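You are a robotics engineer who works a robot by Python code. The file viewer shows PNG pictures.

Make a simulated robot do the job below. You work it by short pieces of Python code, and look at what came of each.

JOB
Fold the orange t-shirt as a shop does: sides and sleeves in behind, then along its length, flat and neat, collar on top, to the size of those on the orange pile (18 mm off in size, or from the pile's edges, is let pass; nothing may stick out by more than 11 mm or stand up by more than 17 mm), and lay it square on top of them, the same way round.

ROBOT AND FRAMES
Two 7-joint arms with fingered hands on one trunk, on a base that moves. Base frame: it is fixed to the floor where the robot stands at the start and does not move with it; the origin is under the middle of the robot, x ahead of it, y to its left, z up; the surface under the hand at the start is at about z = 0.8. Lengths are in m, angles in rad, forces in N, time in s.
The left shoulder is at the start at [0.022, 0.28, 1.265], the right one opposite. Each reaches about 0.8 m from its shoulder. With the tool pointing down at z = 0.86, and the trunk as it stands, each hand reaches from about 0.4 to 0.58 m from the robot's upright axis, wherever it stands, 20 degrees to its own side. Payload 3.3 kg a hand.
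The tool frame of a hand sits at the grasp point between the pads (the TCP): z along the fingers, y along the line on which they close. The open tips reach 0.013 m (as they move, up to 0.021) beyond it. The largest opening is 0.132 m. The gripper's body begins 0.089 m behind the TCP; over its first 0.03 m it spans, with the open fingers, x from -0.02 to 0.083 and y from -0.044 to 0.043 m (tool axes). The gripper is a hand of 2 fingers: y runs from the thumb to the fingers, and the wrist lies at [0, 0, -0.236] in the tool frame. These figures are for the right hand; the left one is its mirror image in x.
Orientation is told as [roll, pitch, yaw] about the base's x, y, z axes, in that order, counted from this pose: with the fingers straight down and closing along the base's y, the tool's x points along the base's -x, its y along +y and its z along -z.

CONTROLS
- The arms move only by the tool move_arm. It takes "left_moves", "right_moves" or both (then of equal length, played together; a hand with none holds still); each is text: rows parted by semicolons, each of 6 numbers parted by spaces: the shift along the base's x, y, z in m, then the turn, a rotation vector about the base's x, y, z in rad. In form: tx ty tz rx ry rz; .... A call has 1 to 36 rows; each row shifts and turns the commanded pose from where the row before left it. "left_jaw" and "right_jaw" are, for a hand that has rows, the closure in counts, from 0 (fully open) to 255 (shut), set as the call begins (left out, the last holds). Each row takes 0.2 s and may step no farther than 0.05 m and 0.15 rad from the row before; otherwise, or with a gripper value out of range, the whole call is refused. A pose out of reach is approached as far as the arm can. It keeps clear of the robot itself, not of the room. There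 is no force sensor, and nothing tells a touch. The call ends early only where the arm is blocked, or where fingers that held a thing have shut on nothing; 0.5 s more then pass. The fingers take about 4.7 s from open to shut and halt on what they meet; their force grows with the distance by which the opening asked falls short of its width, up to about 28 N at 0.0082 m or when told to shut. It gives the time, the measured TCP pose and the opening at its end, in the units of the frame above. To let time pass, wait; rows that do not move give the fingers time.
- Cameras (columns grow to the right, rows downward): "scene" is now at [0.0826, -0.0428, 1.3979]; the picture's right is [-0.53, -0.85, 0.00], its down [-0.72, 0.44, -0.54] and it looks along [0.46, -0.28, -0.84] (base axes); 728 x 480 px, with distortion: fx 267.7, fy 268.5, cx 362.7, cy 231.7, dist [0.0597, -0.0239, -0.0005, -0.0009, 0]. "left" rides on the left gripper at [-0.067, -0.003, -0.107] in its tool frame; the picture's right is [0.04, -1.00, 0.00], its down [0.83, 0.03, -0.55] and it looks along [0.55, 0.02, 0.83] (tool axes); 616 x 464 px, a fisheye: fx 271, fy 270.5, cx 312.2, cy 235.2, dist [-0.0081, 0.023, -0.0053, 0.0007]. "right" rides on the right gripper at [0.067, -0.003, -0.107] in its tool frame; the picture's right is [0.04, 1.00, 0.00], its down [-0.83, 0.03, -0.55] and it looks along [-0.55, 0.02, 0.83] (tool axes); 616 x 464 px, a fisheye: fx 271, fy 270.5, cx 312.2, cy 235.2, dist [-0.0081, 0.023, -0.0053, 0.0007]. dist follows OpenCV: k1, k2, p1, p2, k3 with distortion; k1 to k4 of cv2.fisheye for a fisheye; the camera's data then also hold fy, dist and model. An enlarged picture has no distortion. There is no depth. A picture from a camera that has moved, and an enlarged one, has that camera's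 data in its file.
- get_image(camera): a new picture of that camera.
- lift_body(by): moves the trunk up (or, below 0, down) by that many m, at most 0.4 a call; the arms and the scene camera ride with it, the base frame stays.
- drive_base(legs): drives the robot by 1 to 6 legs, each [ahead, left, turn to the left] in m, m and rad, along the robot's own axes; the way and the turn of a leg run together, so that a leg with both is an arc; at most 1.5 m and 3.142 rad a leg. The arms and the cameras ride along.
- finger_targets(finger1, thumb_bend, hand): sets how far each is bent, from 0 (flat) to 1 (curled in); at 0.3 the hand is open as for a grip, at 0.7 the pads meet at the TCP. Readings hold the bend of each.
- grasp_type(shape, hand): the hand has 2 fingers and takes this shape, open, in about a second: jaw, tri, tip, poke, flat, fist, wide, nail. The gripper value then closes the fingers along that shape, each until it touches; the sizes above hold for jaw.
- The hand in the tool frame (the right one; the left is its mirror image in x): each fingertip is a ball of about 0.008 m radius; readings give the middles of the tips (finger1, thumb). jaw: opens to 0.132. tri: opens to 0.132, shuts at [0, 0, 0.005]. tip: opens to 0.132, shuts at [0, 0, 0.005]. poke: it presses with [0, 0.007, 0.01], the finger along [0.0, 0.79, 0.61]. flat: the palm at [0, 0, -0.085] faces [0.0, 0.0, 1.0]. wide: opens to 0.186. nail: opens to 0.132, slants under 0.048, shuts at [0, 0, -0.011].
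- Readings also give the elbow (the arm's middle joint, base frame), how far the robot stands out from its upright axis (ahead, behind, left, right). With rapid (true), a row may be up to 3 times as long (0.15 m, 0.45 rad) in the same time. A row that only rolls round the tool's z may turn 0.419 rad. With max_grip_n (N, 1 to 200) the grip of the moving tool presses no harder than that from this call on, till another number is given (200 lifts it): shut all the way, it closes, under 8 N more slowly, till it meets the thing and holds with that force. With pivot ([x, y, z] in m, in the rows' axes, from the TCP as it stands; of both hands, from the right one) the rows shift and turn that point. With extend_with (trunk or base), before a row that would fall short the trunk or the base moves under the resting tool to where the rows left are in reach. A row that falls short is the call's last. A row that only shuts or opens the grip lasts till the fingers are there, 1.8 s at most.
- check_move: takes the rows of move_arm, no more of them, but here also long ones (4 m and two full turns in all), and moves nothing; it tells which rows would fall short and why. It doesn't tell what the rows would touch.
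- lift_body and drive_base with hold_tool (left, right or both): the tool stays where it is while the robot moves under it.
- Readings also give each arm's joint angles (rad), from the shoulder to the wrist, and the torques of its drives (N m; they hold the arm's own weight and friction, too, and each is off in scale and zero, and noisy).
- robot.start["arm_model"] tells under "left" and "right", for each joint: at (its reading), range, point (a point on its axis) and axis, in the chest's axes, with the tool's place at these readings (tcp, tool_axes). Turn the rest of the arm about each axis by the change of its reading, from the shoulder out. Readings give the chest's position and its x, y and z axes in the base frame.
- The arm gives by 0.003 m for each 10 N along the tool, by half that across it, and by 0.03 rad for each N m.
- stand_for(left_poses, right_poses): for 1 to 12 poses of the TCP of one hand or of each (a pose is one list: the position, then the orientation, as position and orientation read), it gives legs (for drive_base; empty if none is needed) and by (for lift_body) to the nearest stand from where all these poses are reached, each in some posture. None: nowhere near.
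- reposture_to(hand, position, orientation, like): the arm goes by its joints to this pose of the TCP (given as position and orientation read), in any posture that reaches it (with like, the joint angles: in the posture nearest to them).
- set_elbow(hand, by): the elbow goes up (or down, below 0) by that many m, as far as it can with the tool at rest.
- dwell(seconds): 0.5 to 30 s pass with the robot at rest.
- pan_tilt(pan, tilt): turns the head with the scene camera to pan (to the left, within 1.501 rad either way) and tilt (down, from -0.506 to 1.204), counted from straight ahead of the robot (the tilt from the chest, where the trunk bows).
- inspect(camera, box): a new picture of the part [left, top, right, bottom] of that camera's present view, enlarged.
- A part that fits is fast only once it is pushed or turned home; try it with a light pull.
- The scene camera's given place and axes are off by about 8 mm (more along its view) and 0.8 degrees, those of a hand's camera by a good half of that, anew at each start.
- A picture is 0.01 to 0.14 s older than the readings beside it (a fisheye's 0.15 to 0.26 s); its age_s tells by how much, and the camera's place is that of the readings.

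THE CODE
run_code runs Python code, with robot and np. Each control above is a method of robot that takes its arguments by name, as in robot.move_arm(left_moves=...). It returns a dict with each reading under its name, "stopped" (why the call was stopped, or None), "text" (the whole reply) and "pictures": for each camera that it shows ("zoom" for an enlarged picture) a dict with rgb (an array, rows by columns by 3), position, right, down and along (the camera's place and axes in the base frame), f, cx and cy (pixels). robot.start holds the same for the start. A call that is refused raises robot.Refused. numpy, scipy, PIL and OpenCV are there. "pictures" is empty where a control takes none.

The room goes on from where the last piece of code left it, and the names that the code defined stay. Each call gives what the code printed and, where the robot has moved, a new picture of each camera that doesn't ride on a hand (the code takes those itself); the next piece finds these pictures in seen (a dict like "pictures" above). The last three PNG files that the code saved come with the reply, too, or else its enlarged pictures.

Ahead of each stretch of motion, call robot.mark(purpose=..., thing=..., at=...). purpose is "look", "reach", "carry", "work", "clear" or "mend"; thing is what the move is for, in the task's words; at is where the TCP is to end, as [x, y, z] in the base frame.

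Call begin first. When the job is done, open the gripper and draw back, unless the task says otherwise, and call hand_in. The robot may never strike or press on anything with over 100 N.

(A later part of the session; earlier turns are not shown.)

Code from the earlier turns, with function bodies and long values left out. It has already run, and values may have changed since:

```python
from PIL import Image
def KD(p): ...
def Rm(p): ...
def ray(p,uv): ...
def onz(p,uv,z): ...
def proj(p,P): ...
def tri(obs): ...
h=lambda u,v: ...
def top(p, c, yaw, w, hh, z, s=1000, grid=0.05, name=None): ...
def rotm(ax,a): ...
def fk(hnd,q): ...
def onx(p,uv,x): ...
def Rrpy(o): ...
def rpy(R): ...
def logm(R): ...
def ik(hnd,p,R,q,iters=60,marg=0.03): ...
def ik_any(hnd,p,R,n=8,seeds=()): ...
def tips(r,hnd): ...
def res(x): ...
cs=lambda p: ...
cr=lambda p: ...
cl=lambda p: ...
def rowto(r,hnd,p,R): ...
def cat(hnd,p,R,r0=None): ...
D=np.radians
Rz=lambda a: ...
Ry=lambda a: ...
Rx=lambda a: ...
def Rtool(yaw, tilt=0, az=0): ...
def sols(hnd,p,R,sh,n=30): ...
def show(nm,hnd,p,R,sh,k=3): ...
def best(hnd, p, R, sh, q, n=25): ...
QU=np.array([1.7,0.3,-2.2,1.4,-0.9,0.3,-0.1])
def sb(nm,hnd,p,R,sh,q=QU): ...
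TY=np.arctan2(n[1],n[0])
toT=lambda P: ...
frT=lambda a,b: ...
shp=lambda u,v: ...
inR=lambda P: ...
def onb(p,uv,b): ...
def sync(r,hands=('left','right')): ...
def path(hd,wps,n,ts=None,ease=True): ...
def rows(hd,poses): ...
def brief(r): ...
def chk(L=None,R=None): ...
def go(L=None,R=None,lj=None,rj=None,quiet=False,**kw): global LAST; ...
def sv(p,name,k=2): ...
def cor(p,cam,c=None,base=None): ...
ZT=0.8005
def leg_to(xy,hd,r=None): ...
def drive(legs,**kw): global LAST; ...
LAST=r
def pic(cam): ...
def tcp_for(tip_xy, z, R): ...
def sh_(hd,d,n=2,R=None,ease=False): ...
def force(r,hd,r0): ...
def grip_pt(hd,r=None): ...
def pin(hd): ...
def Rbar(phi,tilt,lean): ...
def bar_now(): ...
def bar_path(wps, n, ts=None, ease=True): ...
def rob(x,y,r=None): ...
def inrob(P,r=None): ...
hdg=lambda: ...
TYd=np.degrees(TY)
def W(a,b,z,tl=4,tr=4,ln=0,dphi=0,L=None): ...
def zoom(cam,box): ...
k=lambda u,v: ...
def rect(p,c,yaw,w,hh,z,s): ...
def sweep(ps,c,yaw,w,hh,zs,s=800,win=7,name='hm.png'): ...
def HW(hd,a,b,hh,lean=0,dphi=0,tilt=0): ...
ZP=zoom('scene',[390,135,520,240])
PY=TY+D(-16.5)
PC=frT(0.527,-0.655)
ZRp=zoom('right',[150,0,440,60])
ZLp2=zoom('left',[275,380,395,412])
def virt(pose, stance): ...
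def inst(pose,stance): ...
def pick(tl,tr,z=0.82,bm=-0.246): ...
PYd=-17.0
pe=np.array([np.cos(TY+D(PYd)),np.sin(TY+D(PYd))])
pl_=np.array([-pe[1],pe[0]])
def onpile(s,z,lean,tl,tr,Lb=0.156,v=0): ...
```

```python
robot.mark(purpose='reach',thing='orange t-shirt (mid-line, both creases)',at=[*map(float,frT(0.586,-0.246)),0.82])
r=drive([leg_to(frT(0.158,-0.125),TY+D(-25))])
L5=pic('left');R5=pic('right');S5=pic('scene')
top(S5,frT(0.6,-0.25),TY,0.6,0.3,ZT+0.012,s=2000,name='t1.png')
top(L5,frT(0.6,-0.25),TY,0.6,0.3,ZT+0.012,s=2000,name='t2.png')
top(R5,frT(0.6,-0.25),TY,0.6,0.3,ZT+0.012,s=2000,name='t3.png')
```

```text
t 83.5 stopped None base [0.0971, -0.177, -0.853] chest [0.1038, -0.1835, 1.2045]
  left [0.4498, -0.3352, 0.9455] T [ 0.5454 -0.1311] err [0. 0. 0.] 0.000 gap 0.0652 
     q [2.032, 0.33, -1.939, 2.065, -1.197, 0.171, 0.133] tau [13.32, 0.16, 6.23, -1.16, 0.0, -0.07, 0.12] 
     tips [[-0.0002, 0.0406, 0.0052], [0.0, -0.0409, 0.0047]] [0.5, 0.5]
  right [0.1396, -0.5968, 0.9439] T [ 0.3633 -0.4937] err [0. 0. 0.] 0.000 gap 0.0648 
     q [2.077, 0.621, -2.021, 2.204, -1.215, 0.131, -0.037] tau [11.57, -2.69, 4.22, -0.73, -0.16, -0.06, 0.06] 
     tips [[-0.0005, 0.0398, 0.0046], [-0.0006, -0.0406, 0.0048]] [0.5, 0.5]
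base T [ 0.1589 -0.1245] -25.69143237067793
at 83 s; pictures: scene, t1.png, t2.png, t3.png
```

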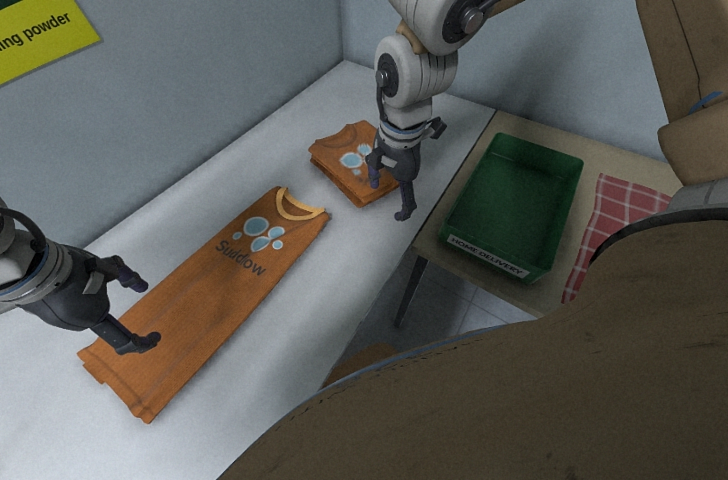

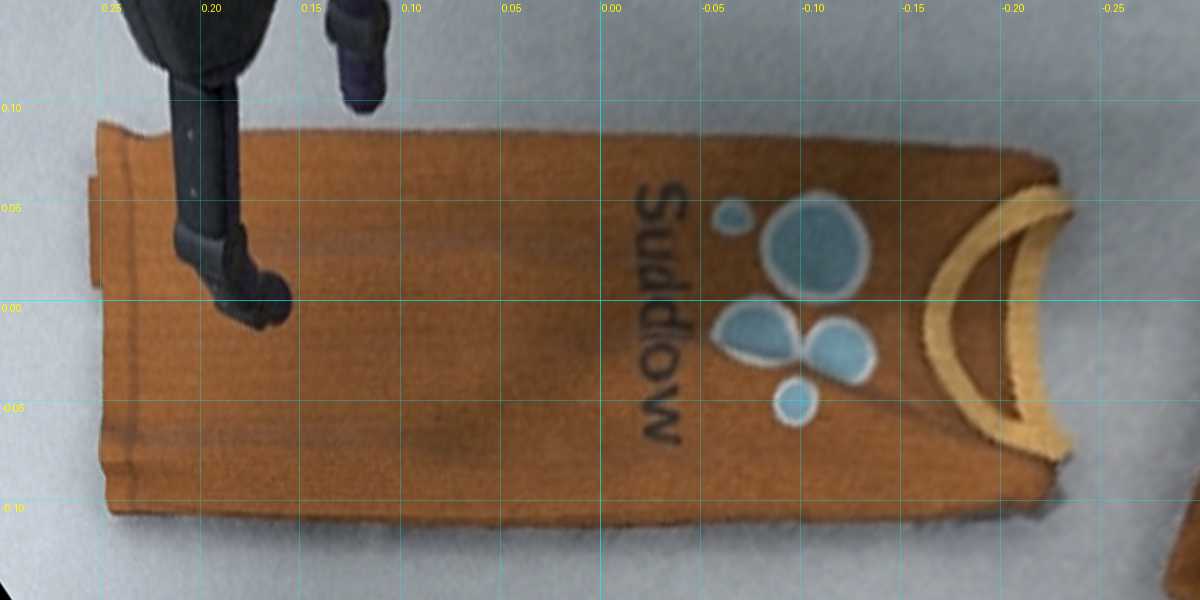

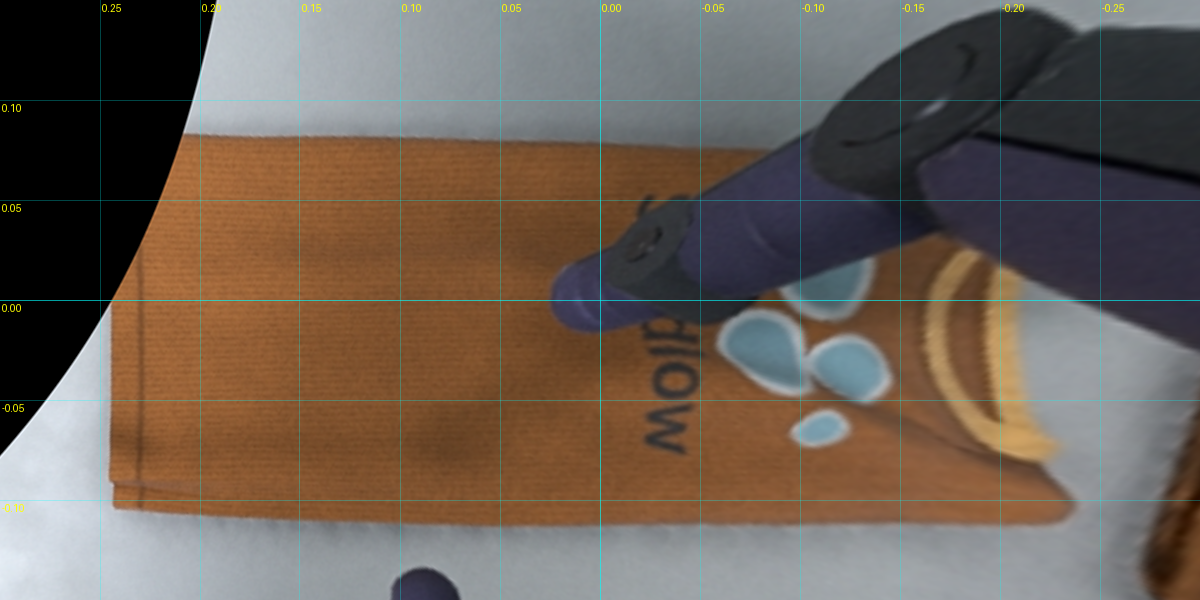

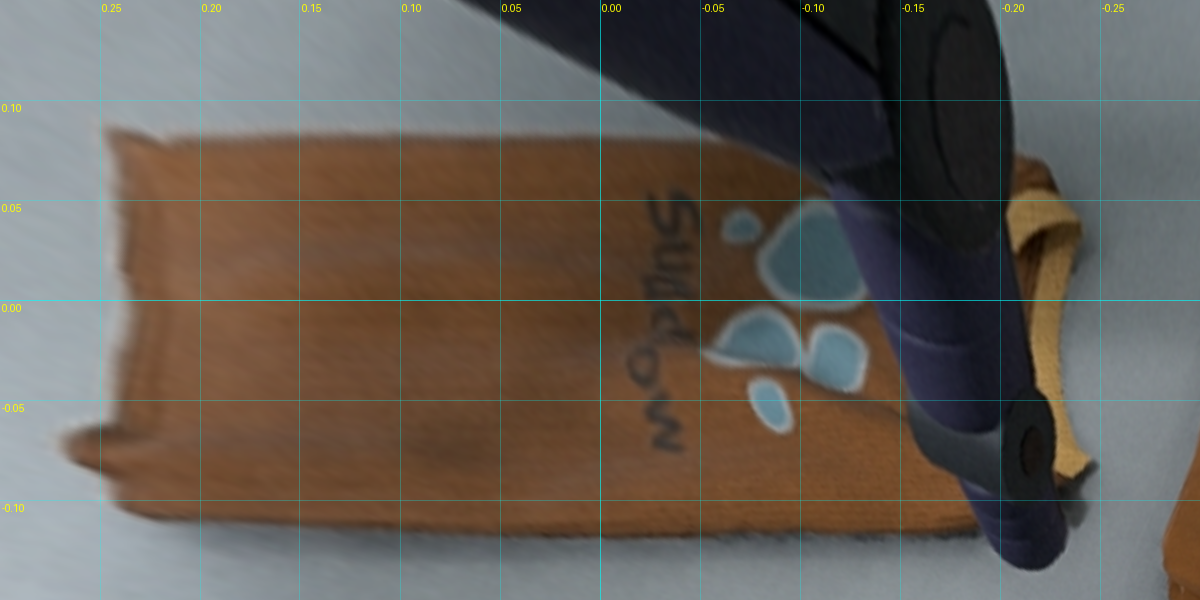

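```python
dph=-0.6
RL=Rbar(TYd-180+dph,-14,0);RR=Rbar(TYd-180+dph,-12,0)
pL=tcp_for(frT(0.658,-0.2478),0.842,RL);pR=tcp_for(frT(0.511,-0.2462),0.842,RR)
Lp=path('left',[(np.r_[frT(0.64,-0.21),0.92],Rbar(TYd-165,-11,1)),(pL+[0,0,0.025],RL),(pL,RL)],17,ts=[0.55,0.85,1])
Rp=path('right',[(np.r_[frT(0.47,-0.31),0.92],Rbar(TYd-165,-9,1)),(pR+[0,0,0.025],RR),(pR,RR)],17,ts=[0.55,0.85,1])
if chk(Lp+[(pL-[0,0,0.028],RL)],Rp+[(pR-[0,0,0.028],RR)]):
    r0=go(Lp,Rp,141,141)
    L4=pic('left');R4=pic('right');sv(L4,'L.png');sv(R4,'R.png')
```

```text
every row is in reach
left fingertips at the last pose, as now bent (base frame): [[0.523, -0.45, 0.809], [0.49, -0.525, 0.809]]
right fingertips at the last pose, as now bent (base frame): [[0.388, -0.391, 0.809], [0.356, -0.465, 0.809]]
t 88.0 stopped None base [0.0971, -0.177, -0.853] chest [0.105, -0.184, 1.2032]
  left [0.5061, -0.4863, 0.8416] T [ 0.6567 -0.2478] err [-0.0001  0.     -0.0004] 0.005 gap 0.0584 
     q [1.723, -0.157, -2.227, 1.07, -1.052, 0.182, -1.408] tau [15.98, 0.01, 4.49, -2.12, -0.07, -0.12, 0.06] 
     tips [[-0.0002, 0.0367, 0.0045], [0.0002, -0.0372, 0.0045]] [0.52, 0.52]
  right [0.3716, -0.4273, 0.8422] T [ 0.5098 -0.2465] err [-0.0003 -0.0002  0.0002] 0.002 gap 0.0588 
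     q [1.663, -0.283, -1.934, 1.4, -1.141, -0.075, 1.26] tau [12.28, 0.47, 4.44, -0.46, -0.04, -0.19, 0.03] 
     tips [[-0.0004, 0.037, 0.0049], [0.0005, -0.0377, 0.0045]] [0.52, 0.52]
at 88 s; pictures: scene, L.png, R.png
```

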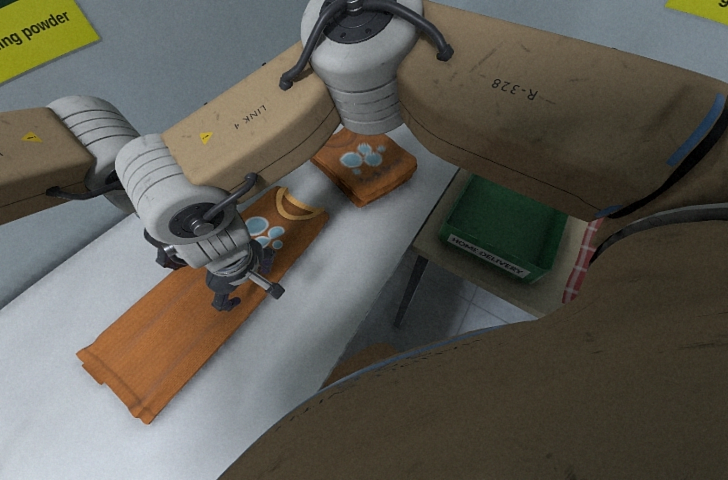

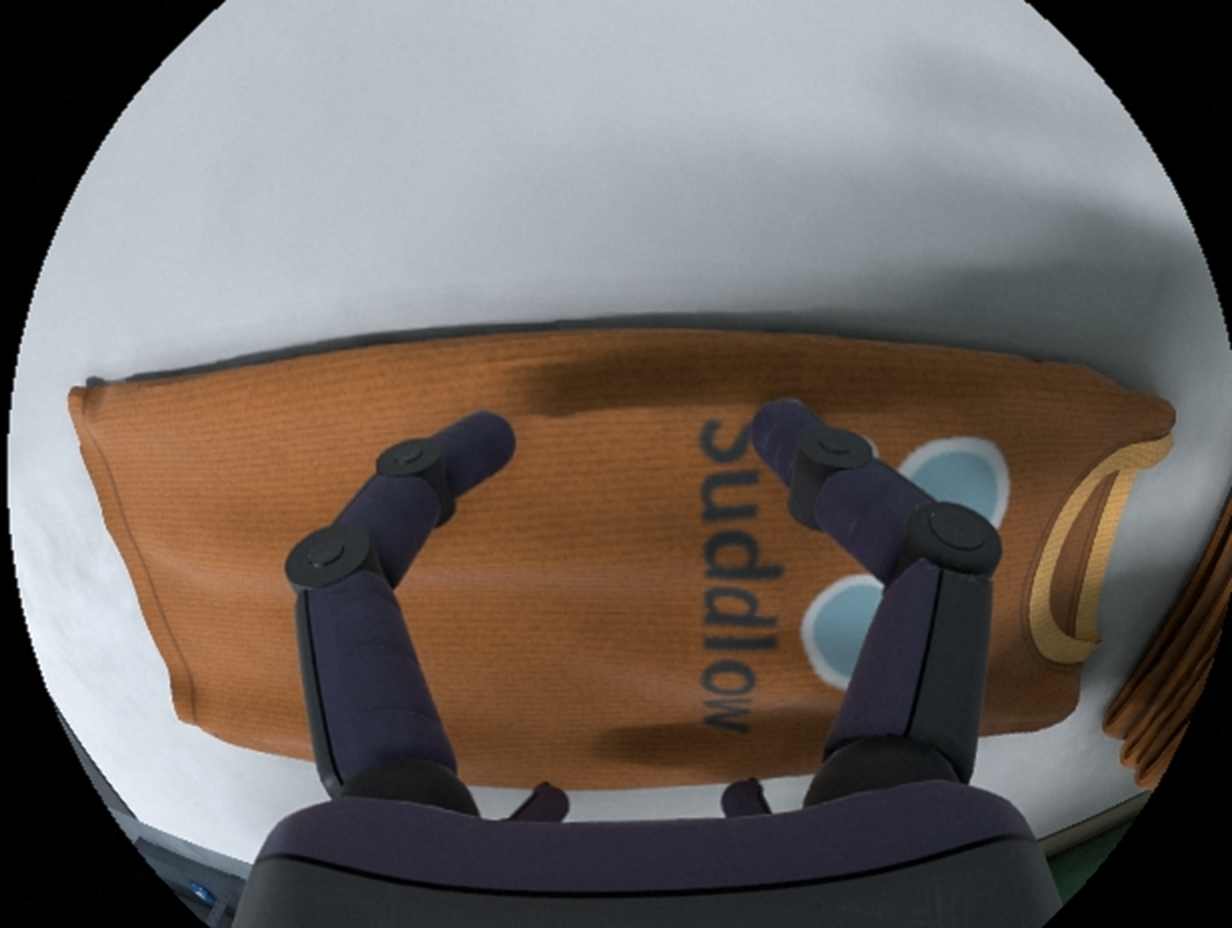

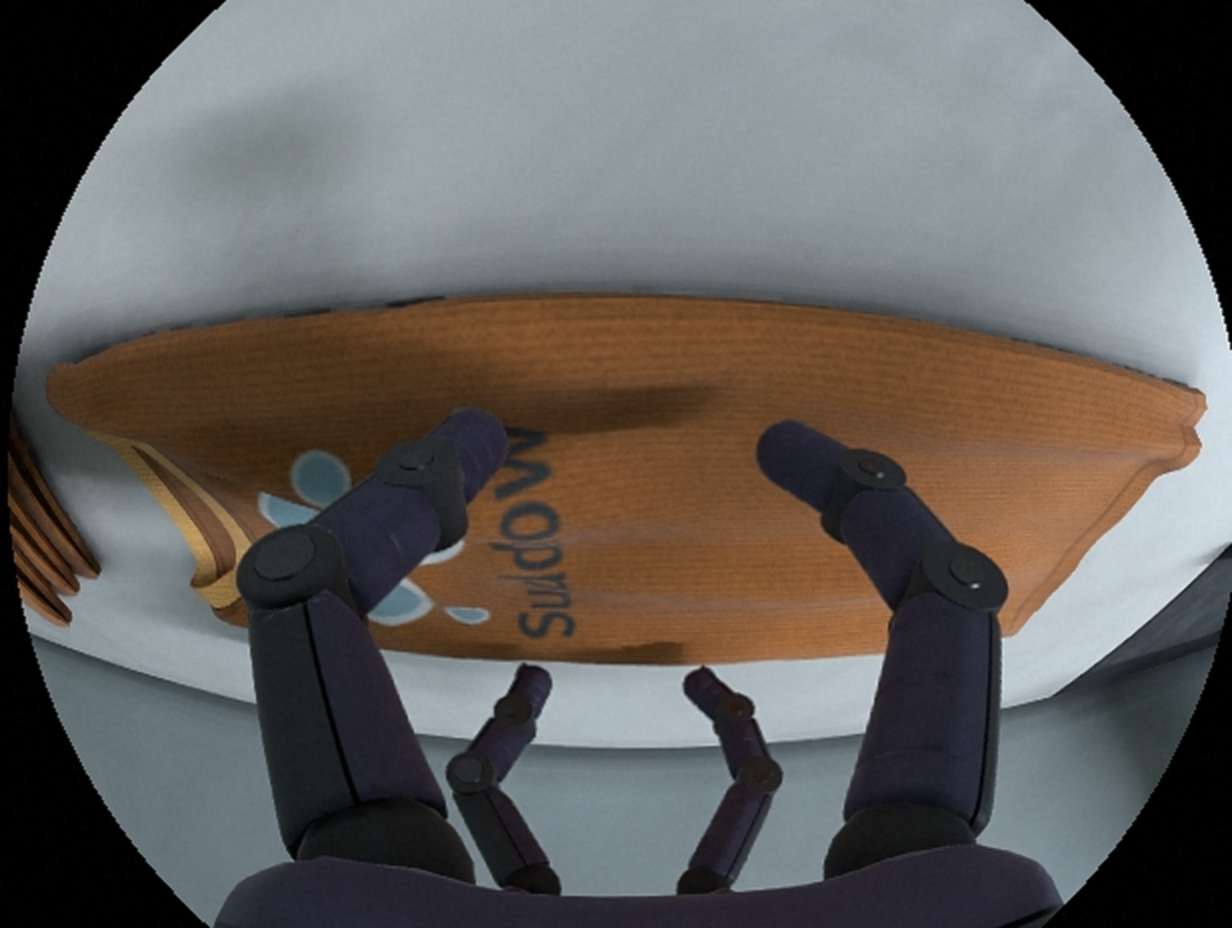

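```python
print('L crease',toT(onz(L4,[h(500,334),h(630,329),h(770,332)],ZT+0.007)),'R crease',toT(onz(R4,[h(480,296),h(630,294),h(780,303)],ZT+0.006)))
for nm,o in(('hem R corner',[(L4,h(180,721)),(R4,h(1203,395))]),('collar R tip',[(L4,h(1102,643)),(S5,(325,209))]),('collar L tip',[(R4,h(191,581)),(L4,h(1165,460))]),('hem L',[(L4,h(72,390)),(R4,h(1008,636))])):
    X,e=tri(o);print(nm,toT(X),X[2]-ZT,e)
r=go(sh_('left',[0,0,-0.0235],5,ease=True),sh_('right',[0,0,-0.0235],5,ease=True))
fl,fr=force(r,'left',r0),force(r,'right',r0);print(fl,fr)
```

```text
L crease [[ 0.6814 -0.2107]
 [ 0.6805 -0.2488]
 [ 0.6788 -0.29  ]] R crease [[ 0.4882 -0.2861]
 [ 0.4876 -0.2477]
 [ 0.4876 -0.2087]]
hem R corner [0.4972 0.0138] 0.006761866304163644 [0.0054, 0.0054]
collar R tip [ 0.5275 -0.4916] 0.0028774796779247325 [0.0027, 0.0027]
collar L tip [ 0.6352 -0.4799] 0.01476854771217373 [0.0004, 0.0004]
hem L [ 0.6866 -0.0002] 0.01040211894884413 [0.001, 0.001]
t 89.5 stopped None base [0.0971, -0.177, -0.853] chest [0.1045, -0.1837, 1.2059]
  left [0.5062, -0.487, 0.8189] T [ 0.657  -0.2484] err [-0.     -0.0007  0.0004] 0.005 gap 0.0584 
     q [1.632, -0.169, -2.204, 0.979, -1.063, 0.131, -1.47] tau [15.11, -0.74, 4.36, -1.8, 0.02, -0.08, 0.01] 
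     tips [[-0.0002, 0.0367, 0.0045], [0.0002, -0.0372, 0.0045]] [0.53, 0.52]
  right [0.3709, -0.4267, 0.819] T [ 0.5089 -0.2462] err [-0.001   0.0004  0.0005] 0.002 gap 0.0588 
     q [1.6, -0.297, -1.979, 1.354, -1.103, -0.11, 1.23] tau [12.24, -0.8, 4.23, -0.25, 0.07, -0.11, 0.01] 
     tips [[-0.0004, 0.037, 0.0049], [0.0005, -0.0377, 0.0045]] [0.52, 0.52]
[-0.2248  0.29    1.8816] [ 0.3045 -0.4322  0.8312]
at 89 s; pictures: scene
```

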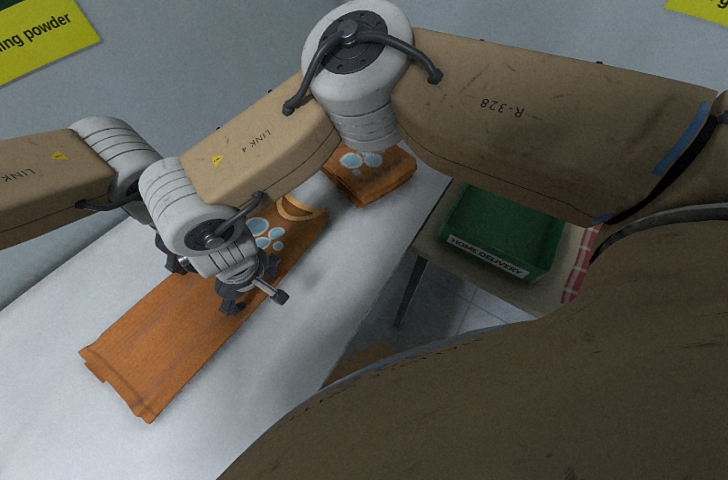

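```python
r=go(sh_('left',[0,0,-0.003],2),sh_('right',[0,0,-0.0033],2))
fl,fr=force(r,'left',r0),force(r,'right',r0);print(fl,fr)
```

```text
t 90.3 stopped None base [0.0971, -0.177, -0.853] chest [0.1038, -0.1832, 1.206]
  left [0.5063, -0.4871, 0.8174] T [ 0.6572 -0.2485] err [ 0.0001 -0.0008  0.0019] 0.005 gap 0.0584 
     q [1.627, -0.171, -2.208, 0.97, -1.058, 0.131, -1.471] tau [13.13, -0.58, 3.52, -1.68, 0.03, 0.15, -0.03] 
     tips [[-0.0002, 0.0367, 0.0045], [0.0002, -0.0372, 0.0045]] [0.52, 0.52]
  right [0.3709, -0.427, 0.8172] T [ 0.509  -0.2465] err [-0.001   0.0001  0.002 ] 0.002 gap 0.0588 
     q [1.595, -0.295, -1.983, 1.349, -1.096, -0.112, 1.223] tau [11.2, -0.24, 3.29, 0.2, -0.09, 0.15, 0.01] 
     tips [[-0.0004, 0.037, 0.0049], [-0.0003, -0.0381, 0.0048]] [0.52, 0.52]
[-0.8075 -0.0213  6.6841] [0.525  0.0043 4.2584]
at 90 s; pictures: scene
```

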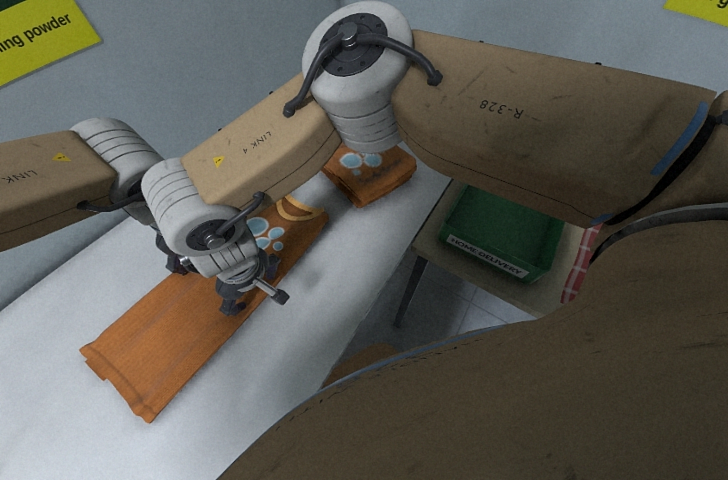

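```python
r=go(sh_('left',[0,0,0],11),sh_('right',[0,0,0],11),255,255)
print(force(r,'left',r0),force(r,'right',r0))
L4=pic('left');R4=pic('right');sv(L4,'L.png');sv(R4,'R.png')
a=robot.inspect(camera='left',box=[245,150,365,270]);b=robot.inspect(camera='right',box=[265,140,395,270])
Image.fromarray(np.hstack([a['pictures']['zoom']['rgb'],b['pictures']['zoom']['rgb']])).save('t3.png')
```

```text
t 95.7 stopped None base [0.0971, -0.177, -0.853] chest [0.1043, -0.1833, 1.2059]
  left [0.506, -0.4864, 0.8162] T [ 0.6566 -0.2479] err [-0.0002 -0.0001  0.0007] 0.006 gap 0.0124 
     q [1.625, -0.175, -2.21, 0.97, -1.059, 0.131, -1.471] tau [14.17, -0.8, 4.42, -1.86, 0.14, 0.08, 0.07] 
     tips [[0.0003, 0.0215, 0.0032], [0.0003, 0.0024, 0.0022]] [0.62, 0.7]
  right [0.371, -0.4272, 0.8163] T [ 0.5092 -0.2467] err [-0.0009 -0.0001  0.0011] 0.002 gap 0.0124 
     q [1.593, -0.295, -1.984, 1.347, -1.096, -0.112, 1.223] tau [11.62, -0.73, 3.65, -0.43, -0.26, -0.11, 0.01] 
     tips [[0.0003, 0.0225, 0.0025], [0.0005, 0.0024, 0.0018]] [0.62, 0.7]
[-0.2768  0.6632  3.5523] [-0.0657  0.4218  2.3617]
at 96 s; pictures: scene, L.png, R.png, t3.png
```

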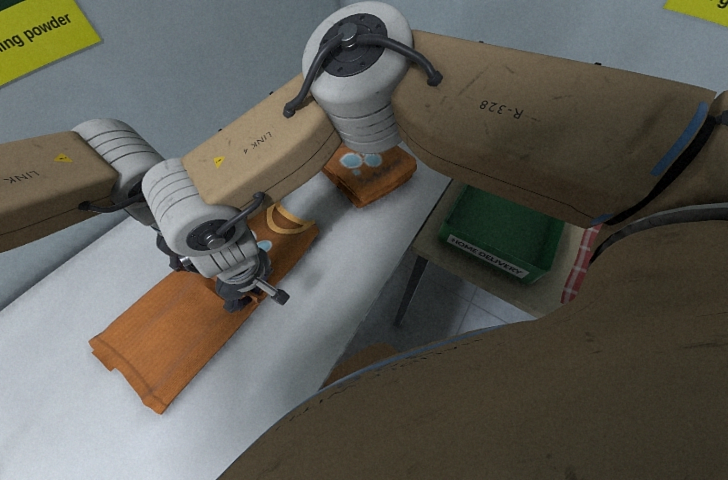

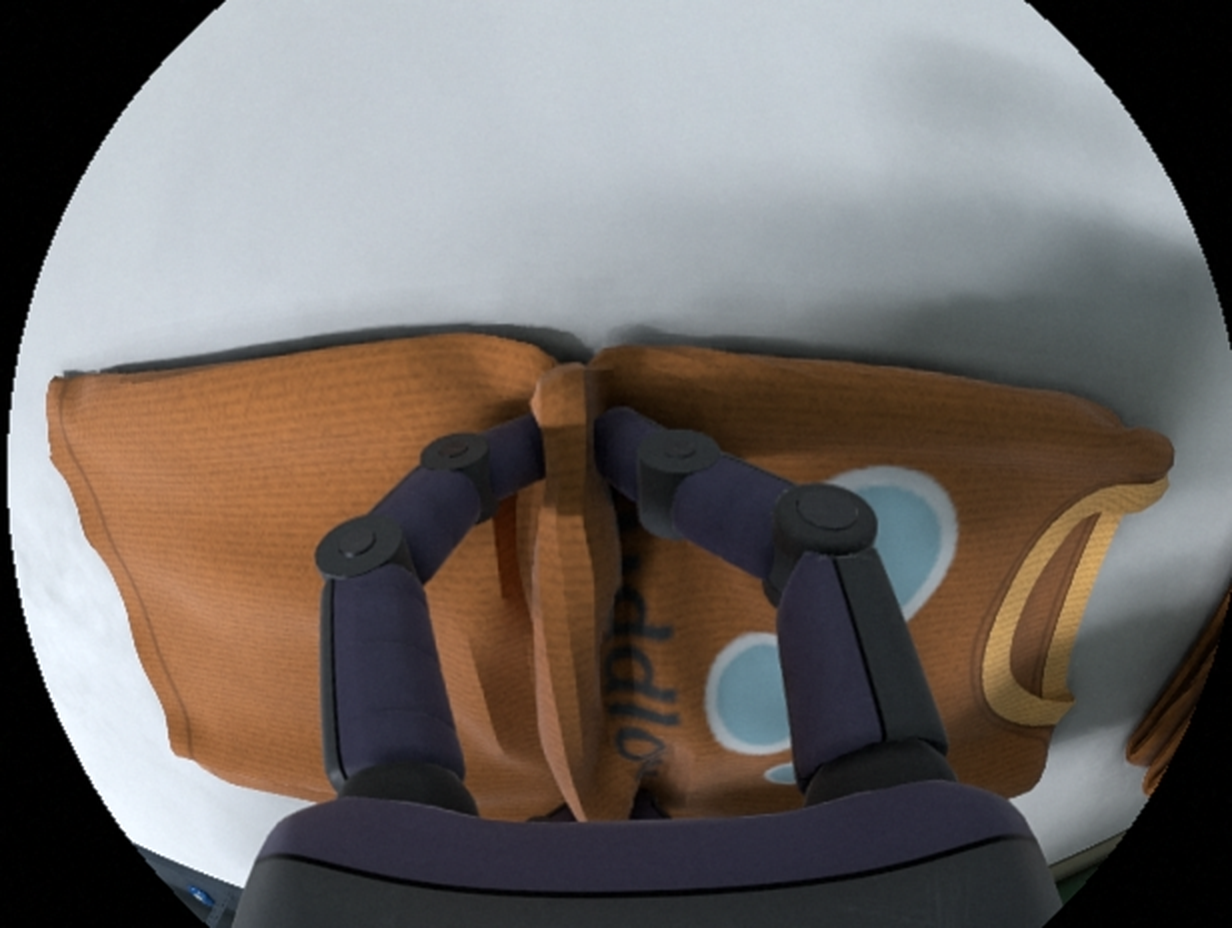

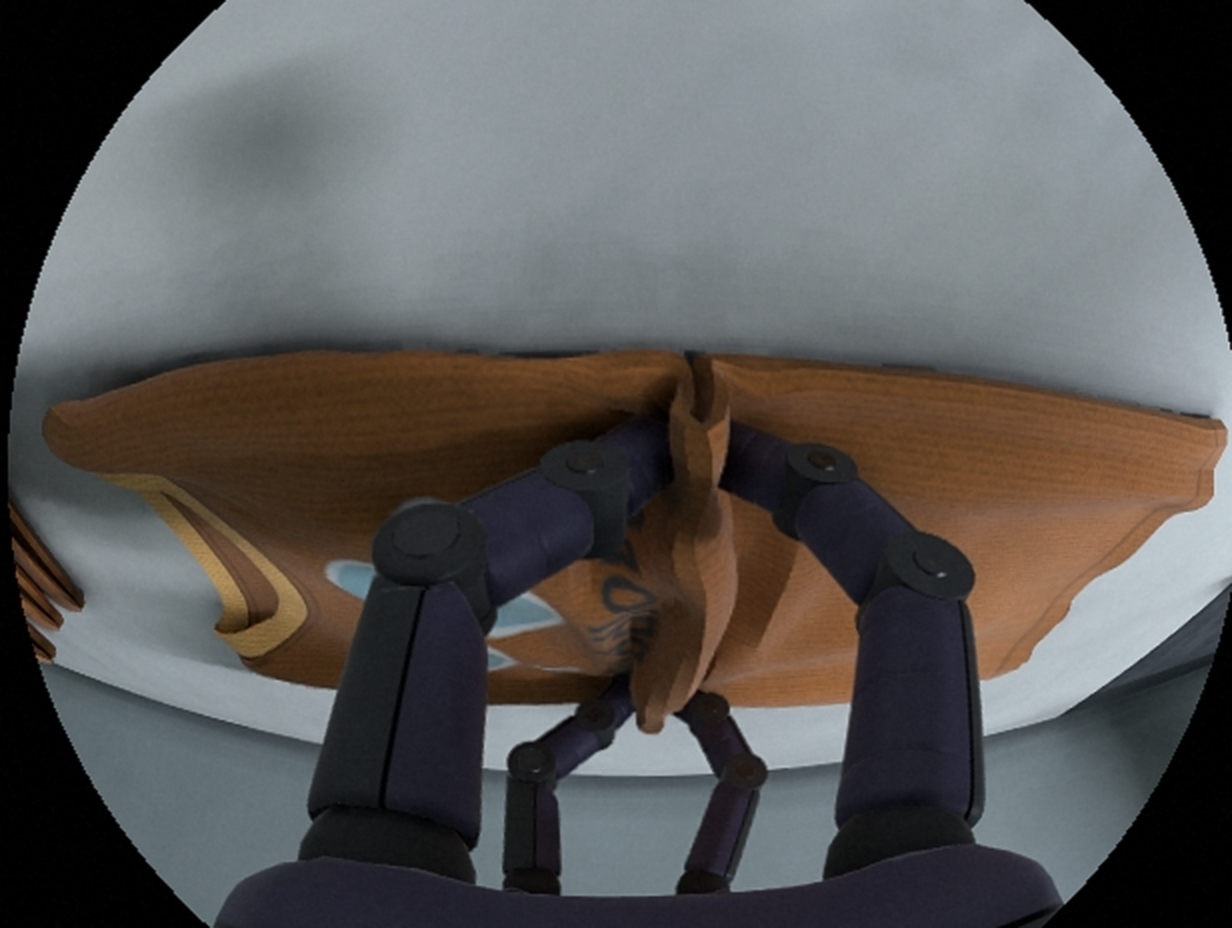

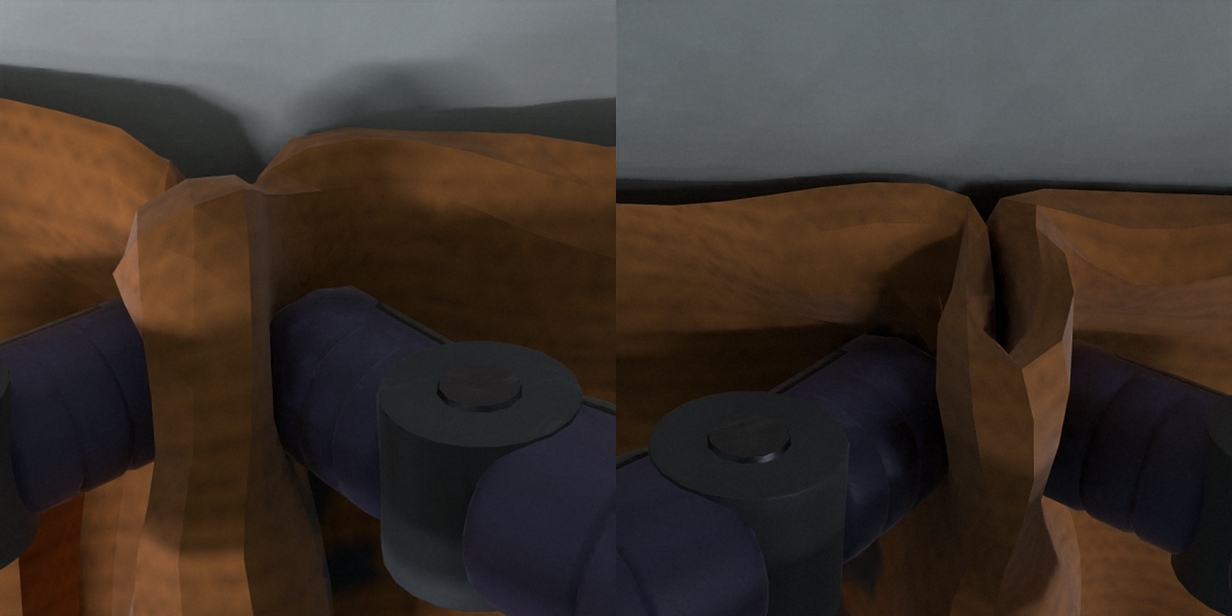

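```python
robot.mark(purpose='work',thing='orange t-shirt: fold along its length',at=[*map(float,frT(0.55,-0.26)),1.08])
GP={hd:grip_pt(hd) for hd in('left','right')}
b0=bar_now();print(b0,toT(b0[:2]),b0[3]-TYd);ab=toT(b0[:2]);LB=b0[4]+0.006
if b0[3]>0: print('wrap')
def bar_now(_f=bar_now):
    b=_f()
    if b[3]>60:b[3]-=360
    return b
b0=bar_now();print(b0)
Lp,Rp=bar_path([[*frT(ab[0]-0.002,ab[1]),0.90,b0[3],LB-0.002,-14,-12,0,0],[*frT(ab[0]-0.01,ab[1]),1.0,b0[3],LB,-14,-12,0,0],[*frT(ab[0]-0.03,ab[1]-0.005),1.075,b0[3]+4,LB,-11,-12,0,0]],19)
if chk(Lp,Rp):
    r=go(Lp,Rp)
    L4=pic('left');R4=pic('right');sv(L4,'L.png');sv(R4,'R.png')
```

```text
[  0.4442  -0.4456   0.8129 155.9999   0.1471 -13.9999 -11.9999  -0.0544
  -0.0464] [ 0.5837 -0.2348] 179.18172844031125
wrap
[   0.4442   -0.4456    0.8129 -204.0001    0.1471  -13.9999  -11.9999
   -0.0544   -0.0464]
every row is in reach
left fingertips at the last pose, as now bent (base frame): [[0.49, -0.456, 1.075], [0.483, -0.474, 1.076]]
right fingertips at the last pose, as now bent (base frame): [[0.346, -0.403, 1.074], [0.339, -0.422, 1.075]]
t 100.0 stopped None base [0.0971, -0.177, -0.853] chest [0.1042, -0.1837, 1.2045]
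  left [0.4821, -0.4768, 1.0783] T [ 0.6309 -0.2485] err [-0.0002 -0.0011  0.0006] 0.004 gap 0.0124 
     q [2.272, -0.197, -2.18, 1.07, -1.288, 0.74, -1.457] tau [14.06, 3.42, 3.46, -4.1, -0.05, -0.18, 0.08] 
     tips [[0.0003, 0.0215, 0.0032], [-0.0004, 0.0041, 0.0013]] [0.62, 0.7]
  right [0.3375, -0.4241, 1.077] T [ 0.4772 -0.257 ] err [-0.0008 -0.0002 -0.0002] 0.003 gap 0.0124 
     q [2.306, -0.11, -1.695, 1.648, -1.23, 0.478, 1.342] tau [10.36, 3.54, 3.84, -2.76, -0.03, -0.04, 0.03] 
     tips [[0.0003, 0.0225, 0.0025], [0.0003, 0.0031, 0.0022]] [0.62, 0.7]
at 100 s; pictures: scene, L.png, R.png
```

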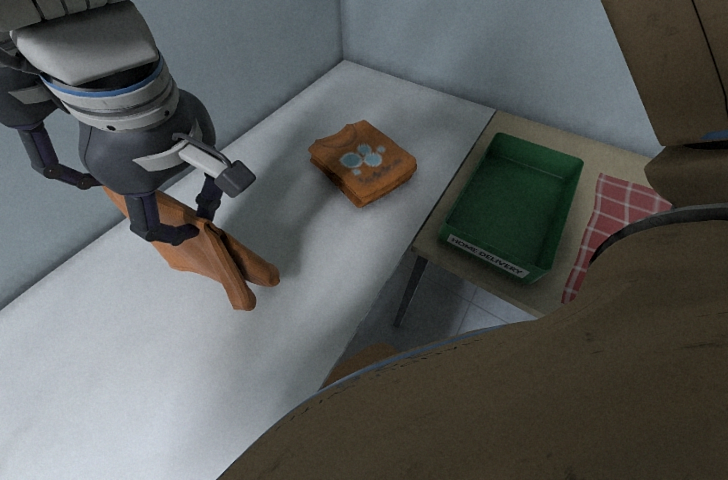

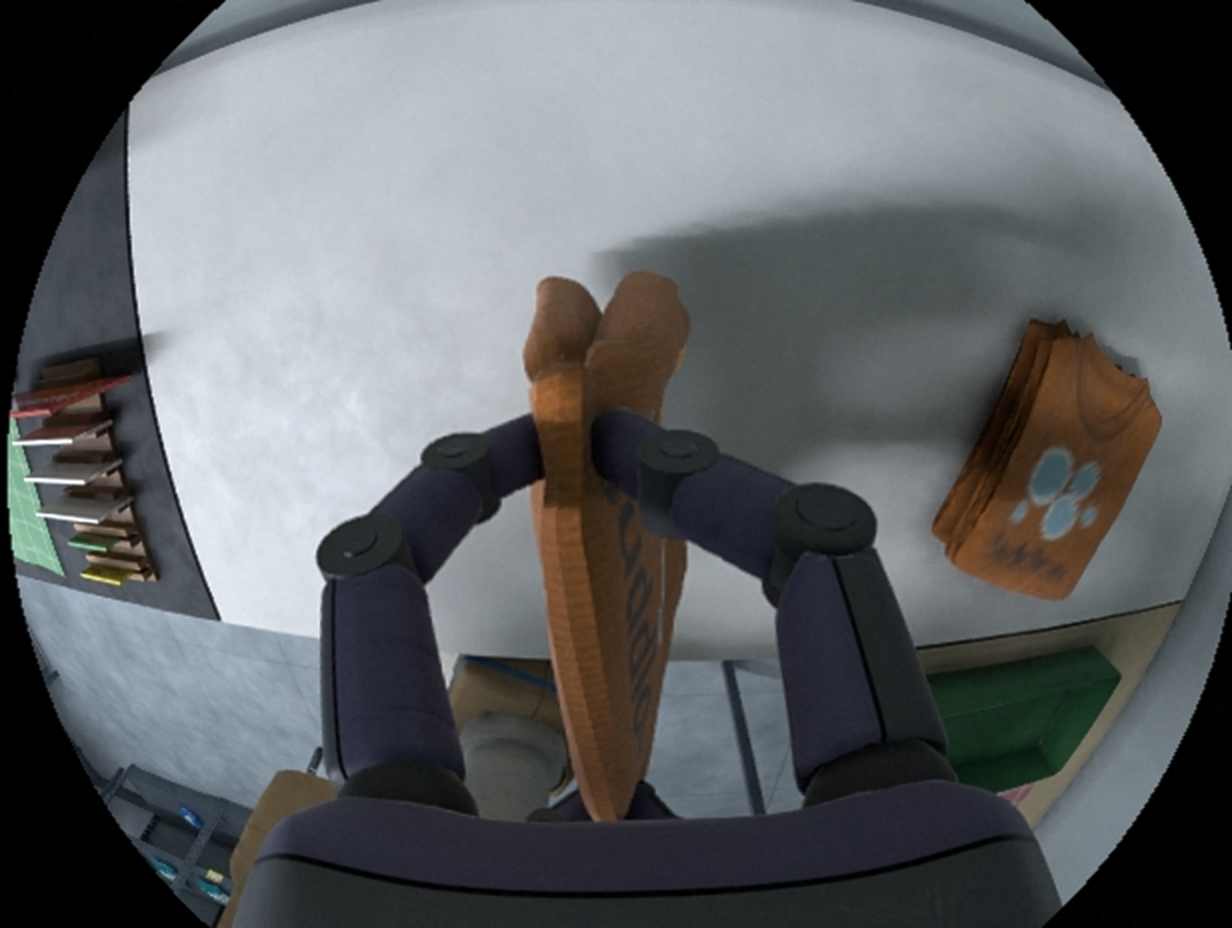

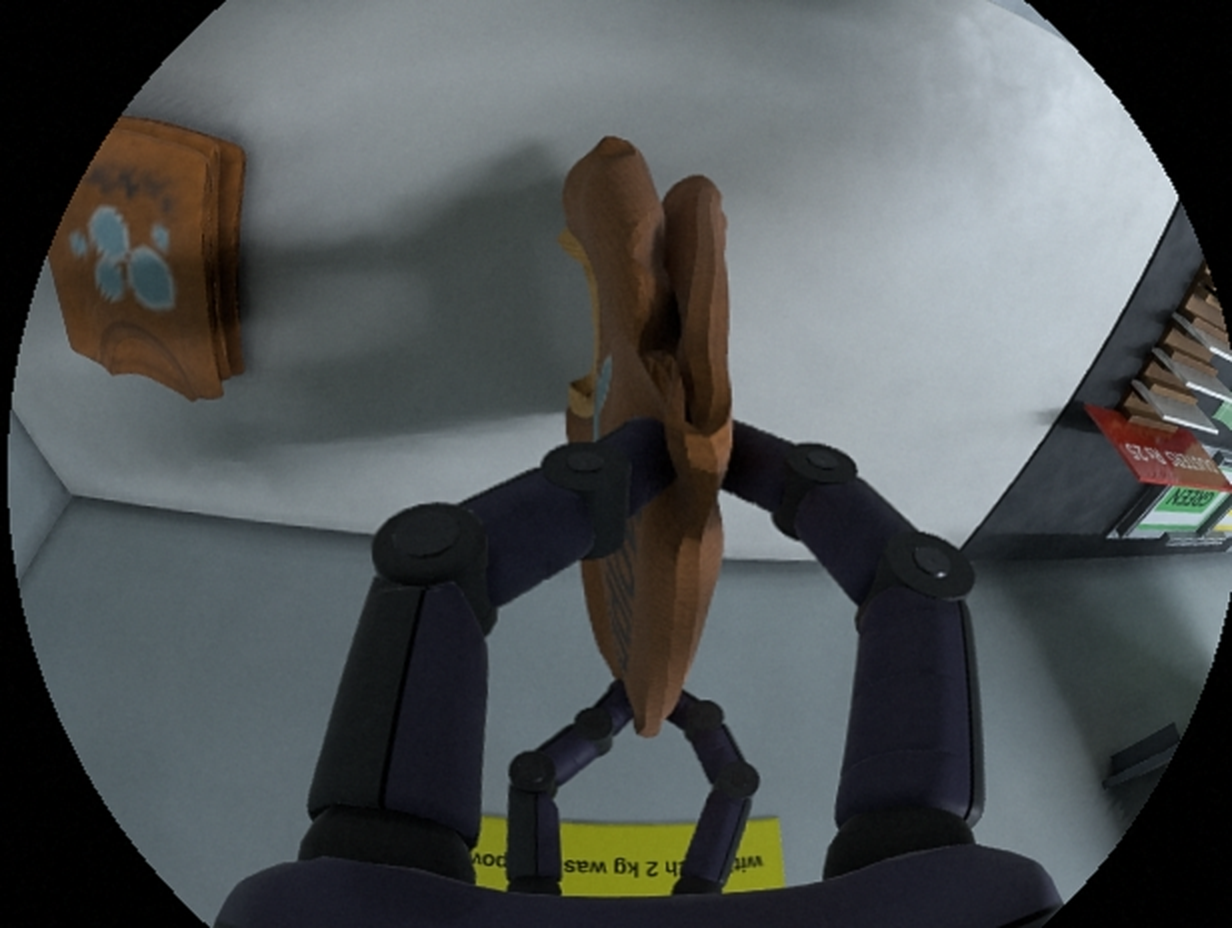

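```python
Z=zoom('scene',[90,170,300,320]);sv(Z,'t1.png',2)
ZB=zoom('right',[260,60,380,240]);ZA=zoom('left',[250,120,360,230])
Image.fromarray(np.hstack([ZA['rgb'],ZB['rgb']])).save('t2.png')
ZPs=zoom('scene',[295,110,430,215]);ZPl=zoom('left',[460,150,590,305]);ZPr=zoom('right',[20,50,130,210])
ims=[np.array(top(p,PC,TY+D(PYd),0.3,0.32,0.855,s=1600,grid=0.02)) for p in(ZPs,ZPl,ZPr)]
Image.fromarray(np.hstack(ims)).save('t3.png')
print(toT(pin('left')),toT(pin('right')),pin('left')[2])
```

```text
[ 0.6302 -0.2355] [ 0.4773 -0.244 ] 1.075
at 101 s; pictures: t1.png, t2.png, t3.png
```

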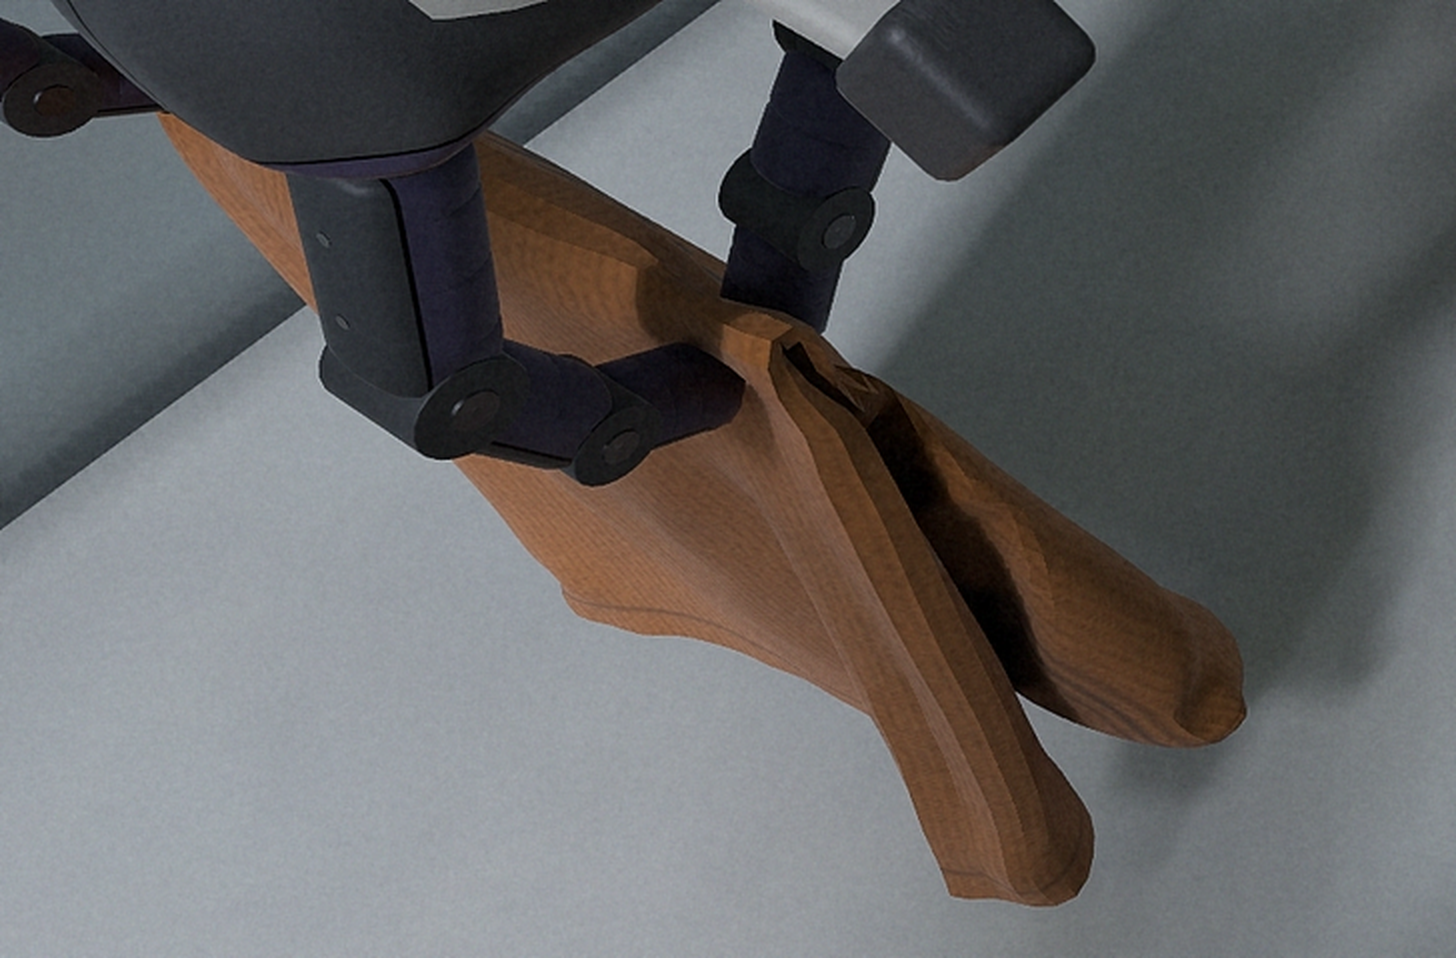

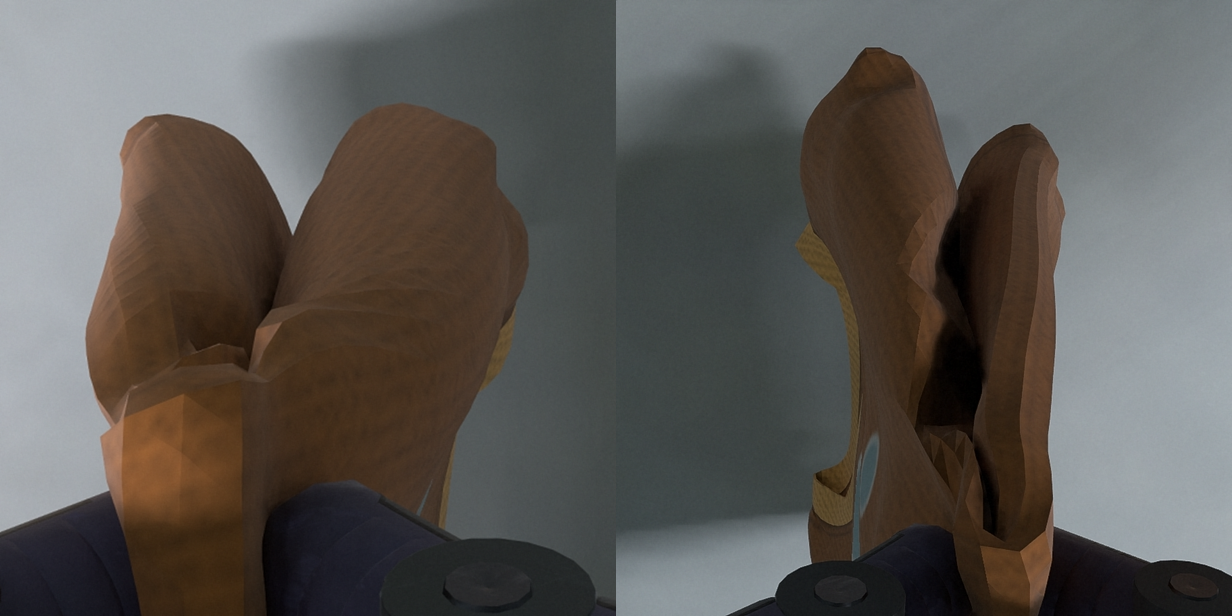

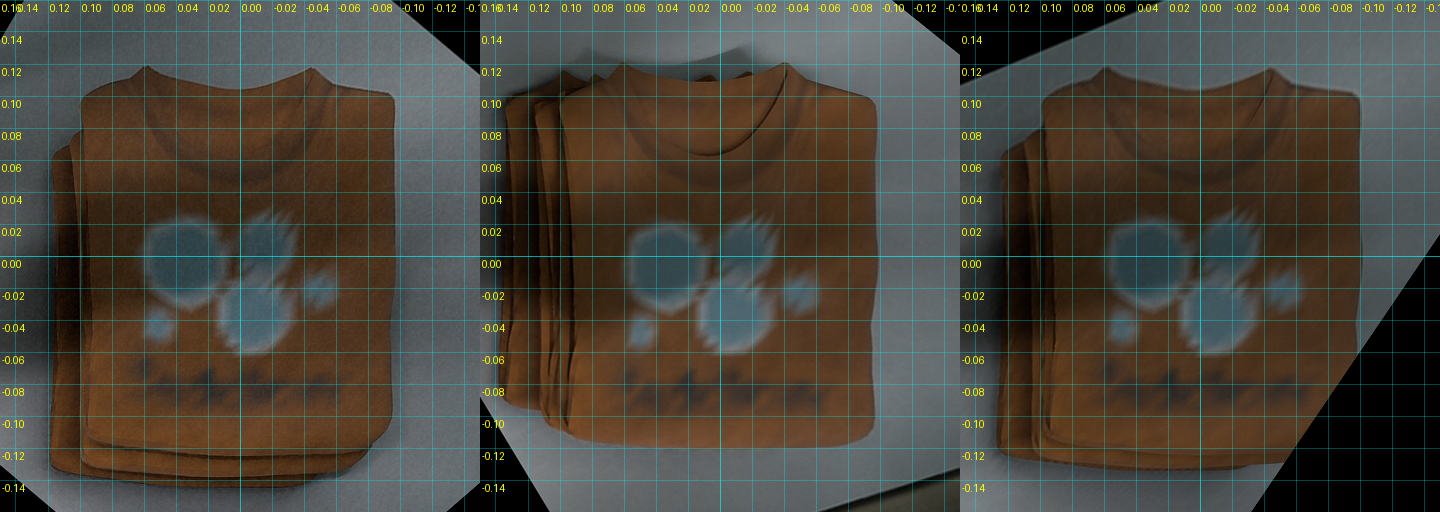

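```python
bb=bar_now();ex=np.array([np.cos(D(bb[3])),np.sin(D(bb[3])),0]);ey=np.array([-ex[1],ex[0],0])
def inbar(X):
    b=bar_now();ex=np.array([np.cos(D(b[3])),np.sin(D(b[3])),0]);ey=np.array([-ex[1],ex[0],0]);d=X-b[:3];return np.array([d@ex,d@ey,d[2]])
for nm,o in(('shoulder R',[(Z,k(1243,715)),(ZB,(259,48))]),('hem R',[(Z,k(1070,900)),(ZB,(412,124))]),('hem L',[(Z,k(568,600)),(ZA,(140,120))]),('collar L',[(ZB,(199,473)),(ZA,(513,320))]),('shoulder L',[(ZB,(194,520)),(ZA,(525,240))])):
    X,e=tri(o);print(nm,inbar(X),e)
d=ray(ZB,[(179,247)])[0]
for dz in(-0.2,-0.22,-0.24):print(inbar(ZB['position']+d*(bb[2]+dz-ZB['position'][2])/d[2]))
```

```text
shoulder R [ 0.116   0.0227 -0.1707] [0.0006, 0.0006]
hem R [ 0.086  -0.0325 -0.2213] [0.0015, 0.0015]
hem L [-0.1089 -0.0384 -0.219 ] [0.0022, 0.0022]
collar L [-0.0605  0.0486 -0.2134] [0.0011, 0.0011]
shoulder L [-0.0803  0.0504 -0.2023] [0.0007, 0.0007]
[ 0.0496  0.0502 -0.2   ]
[ 0.0418  0.0524 -0.22  ]
[ 0.0341  0.0547 -0.24  ]
at 101 s; pictures: none, as the robot has not moved
```

```python
def atz(p,uv,dzs):
    d=ray(p,[uv])[0];b=bar_now();return np.array([inbar(p['position']+d*(b[2]+dz-p['position'][2])/d[2]) for dz in dzs])
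print(inbar(ZA['position']),inbar(ZB['position']),inbar(Z['position']))
for nm,p,uv in(('L collar half',ZA,(400,103)),('L hem half',ZA,(165,115)),('L kink',ZA,(290,308)),('R collar',ZB,(259,48)),('R hem',ZB,(412,124)),('R kink',ZB,(320,195))):
    print(nm,atz(p,uv,(-0.05,-0.12,-0.17,-0.21))[:,:2].ravel())
for nm,o in(('sh R tip',[(Z,k(1243,712)),(ZB,(255,48))]),('sh R dimple',[(Z,k(1180,725)),(ZB,(305,78))]),('R kink',[(Z,k(1040,530)),(ZB,(335,195))])):
    X,e=tri(o);print(nm,inbar(X),e)
a=robot.inspect(camera='right',box=[275,62,345,132]);b=robot.inspect(camera='scene',box=[235,245,290,300])
```

```text
[-0.1196  0.0137  0.1238] [0.1616 0.0182 0.0895] [ 0.3256 -0.0577  0.2565]
L collar half [-0.1146  0.0189 -0.1127  0.021  -0.1112  0.0225 -0.1101  0.0237]
L hem half [-0.1144 -0.0086 -0.1123 -0.0176 -0.1108 -0.0241 -0.1096 -0.0292]
L kink [-0.0916  0.0048 -0.0803  0.0012 -0.0723 -0.0014 -0.0658 -0.0034]
R collar [0.137  0.0203 0.1247 0.0214 0.1158 0.0221 0.1088 0.0228]
R hem [ 0.1281 -0.004   0.1113 -0.0152  0.0993 -0.0231  0.0897 -0.0295]
R kink [ 0.1171  0.0096  0.0948  0.0054  0.0789  0.0023  0.0661 -0.0002]
sh R tip [ 0.1159  0.0235 -0.1701] [0.0003, 0.0003]
sh R dimple [ 0.1129  0.0098 -0.1528] [0.0002, 0.0002]
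R kink [ 0.1208  0.0084 -0.0404] [0.0007, 0.0007]
at 101 s; pictures: 329_zoom.png, 330_zoom.png
```

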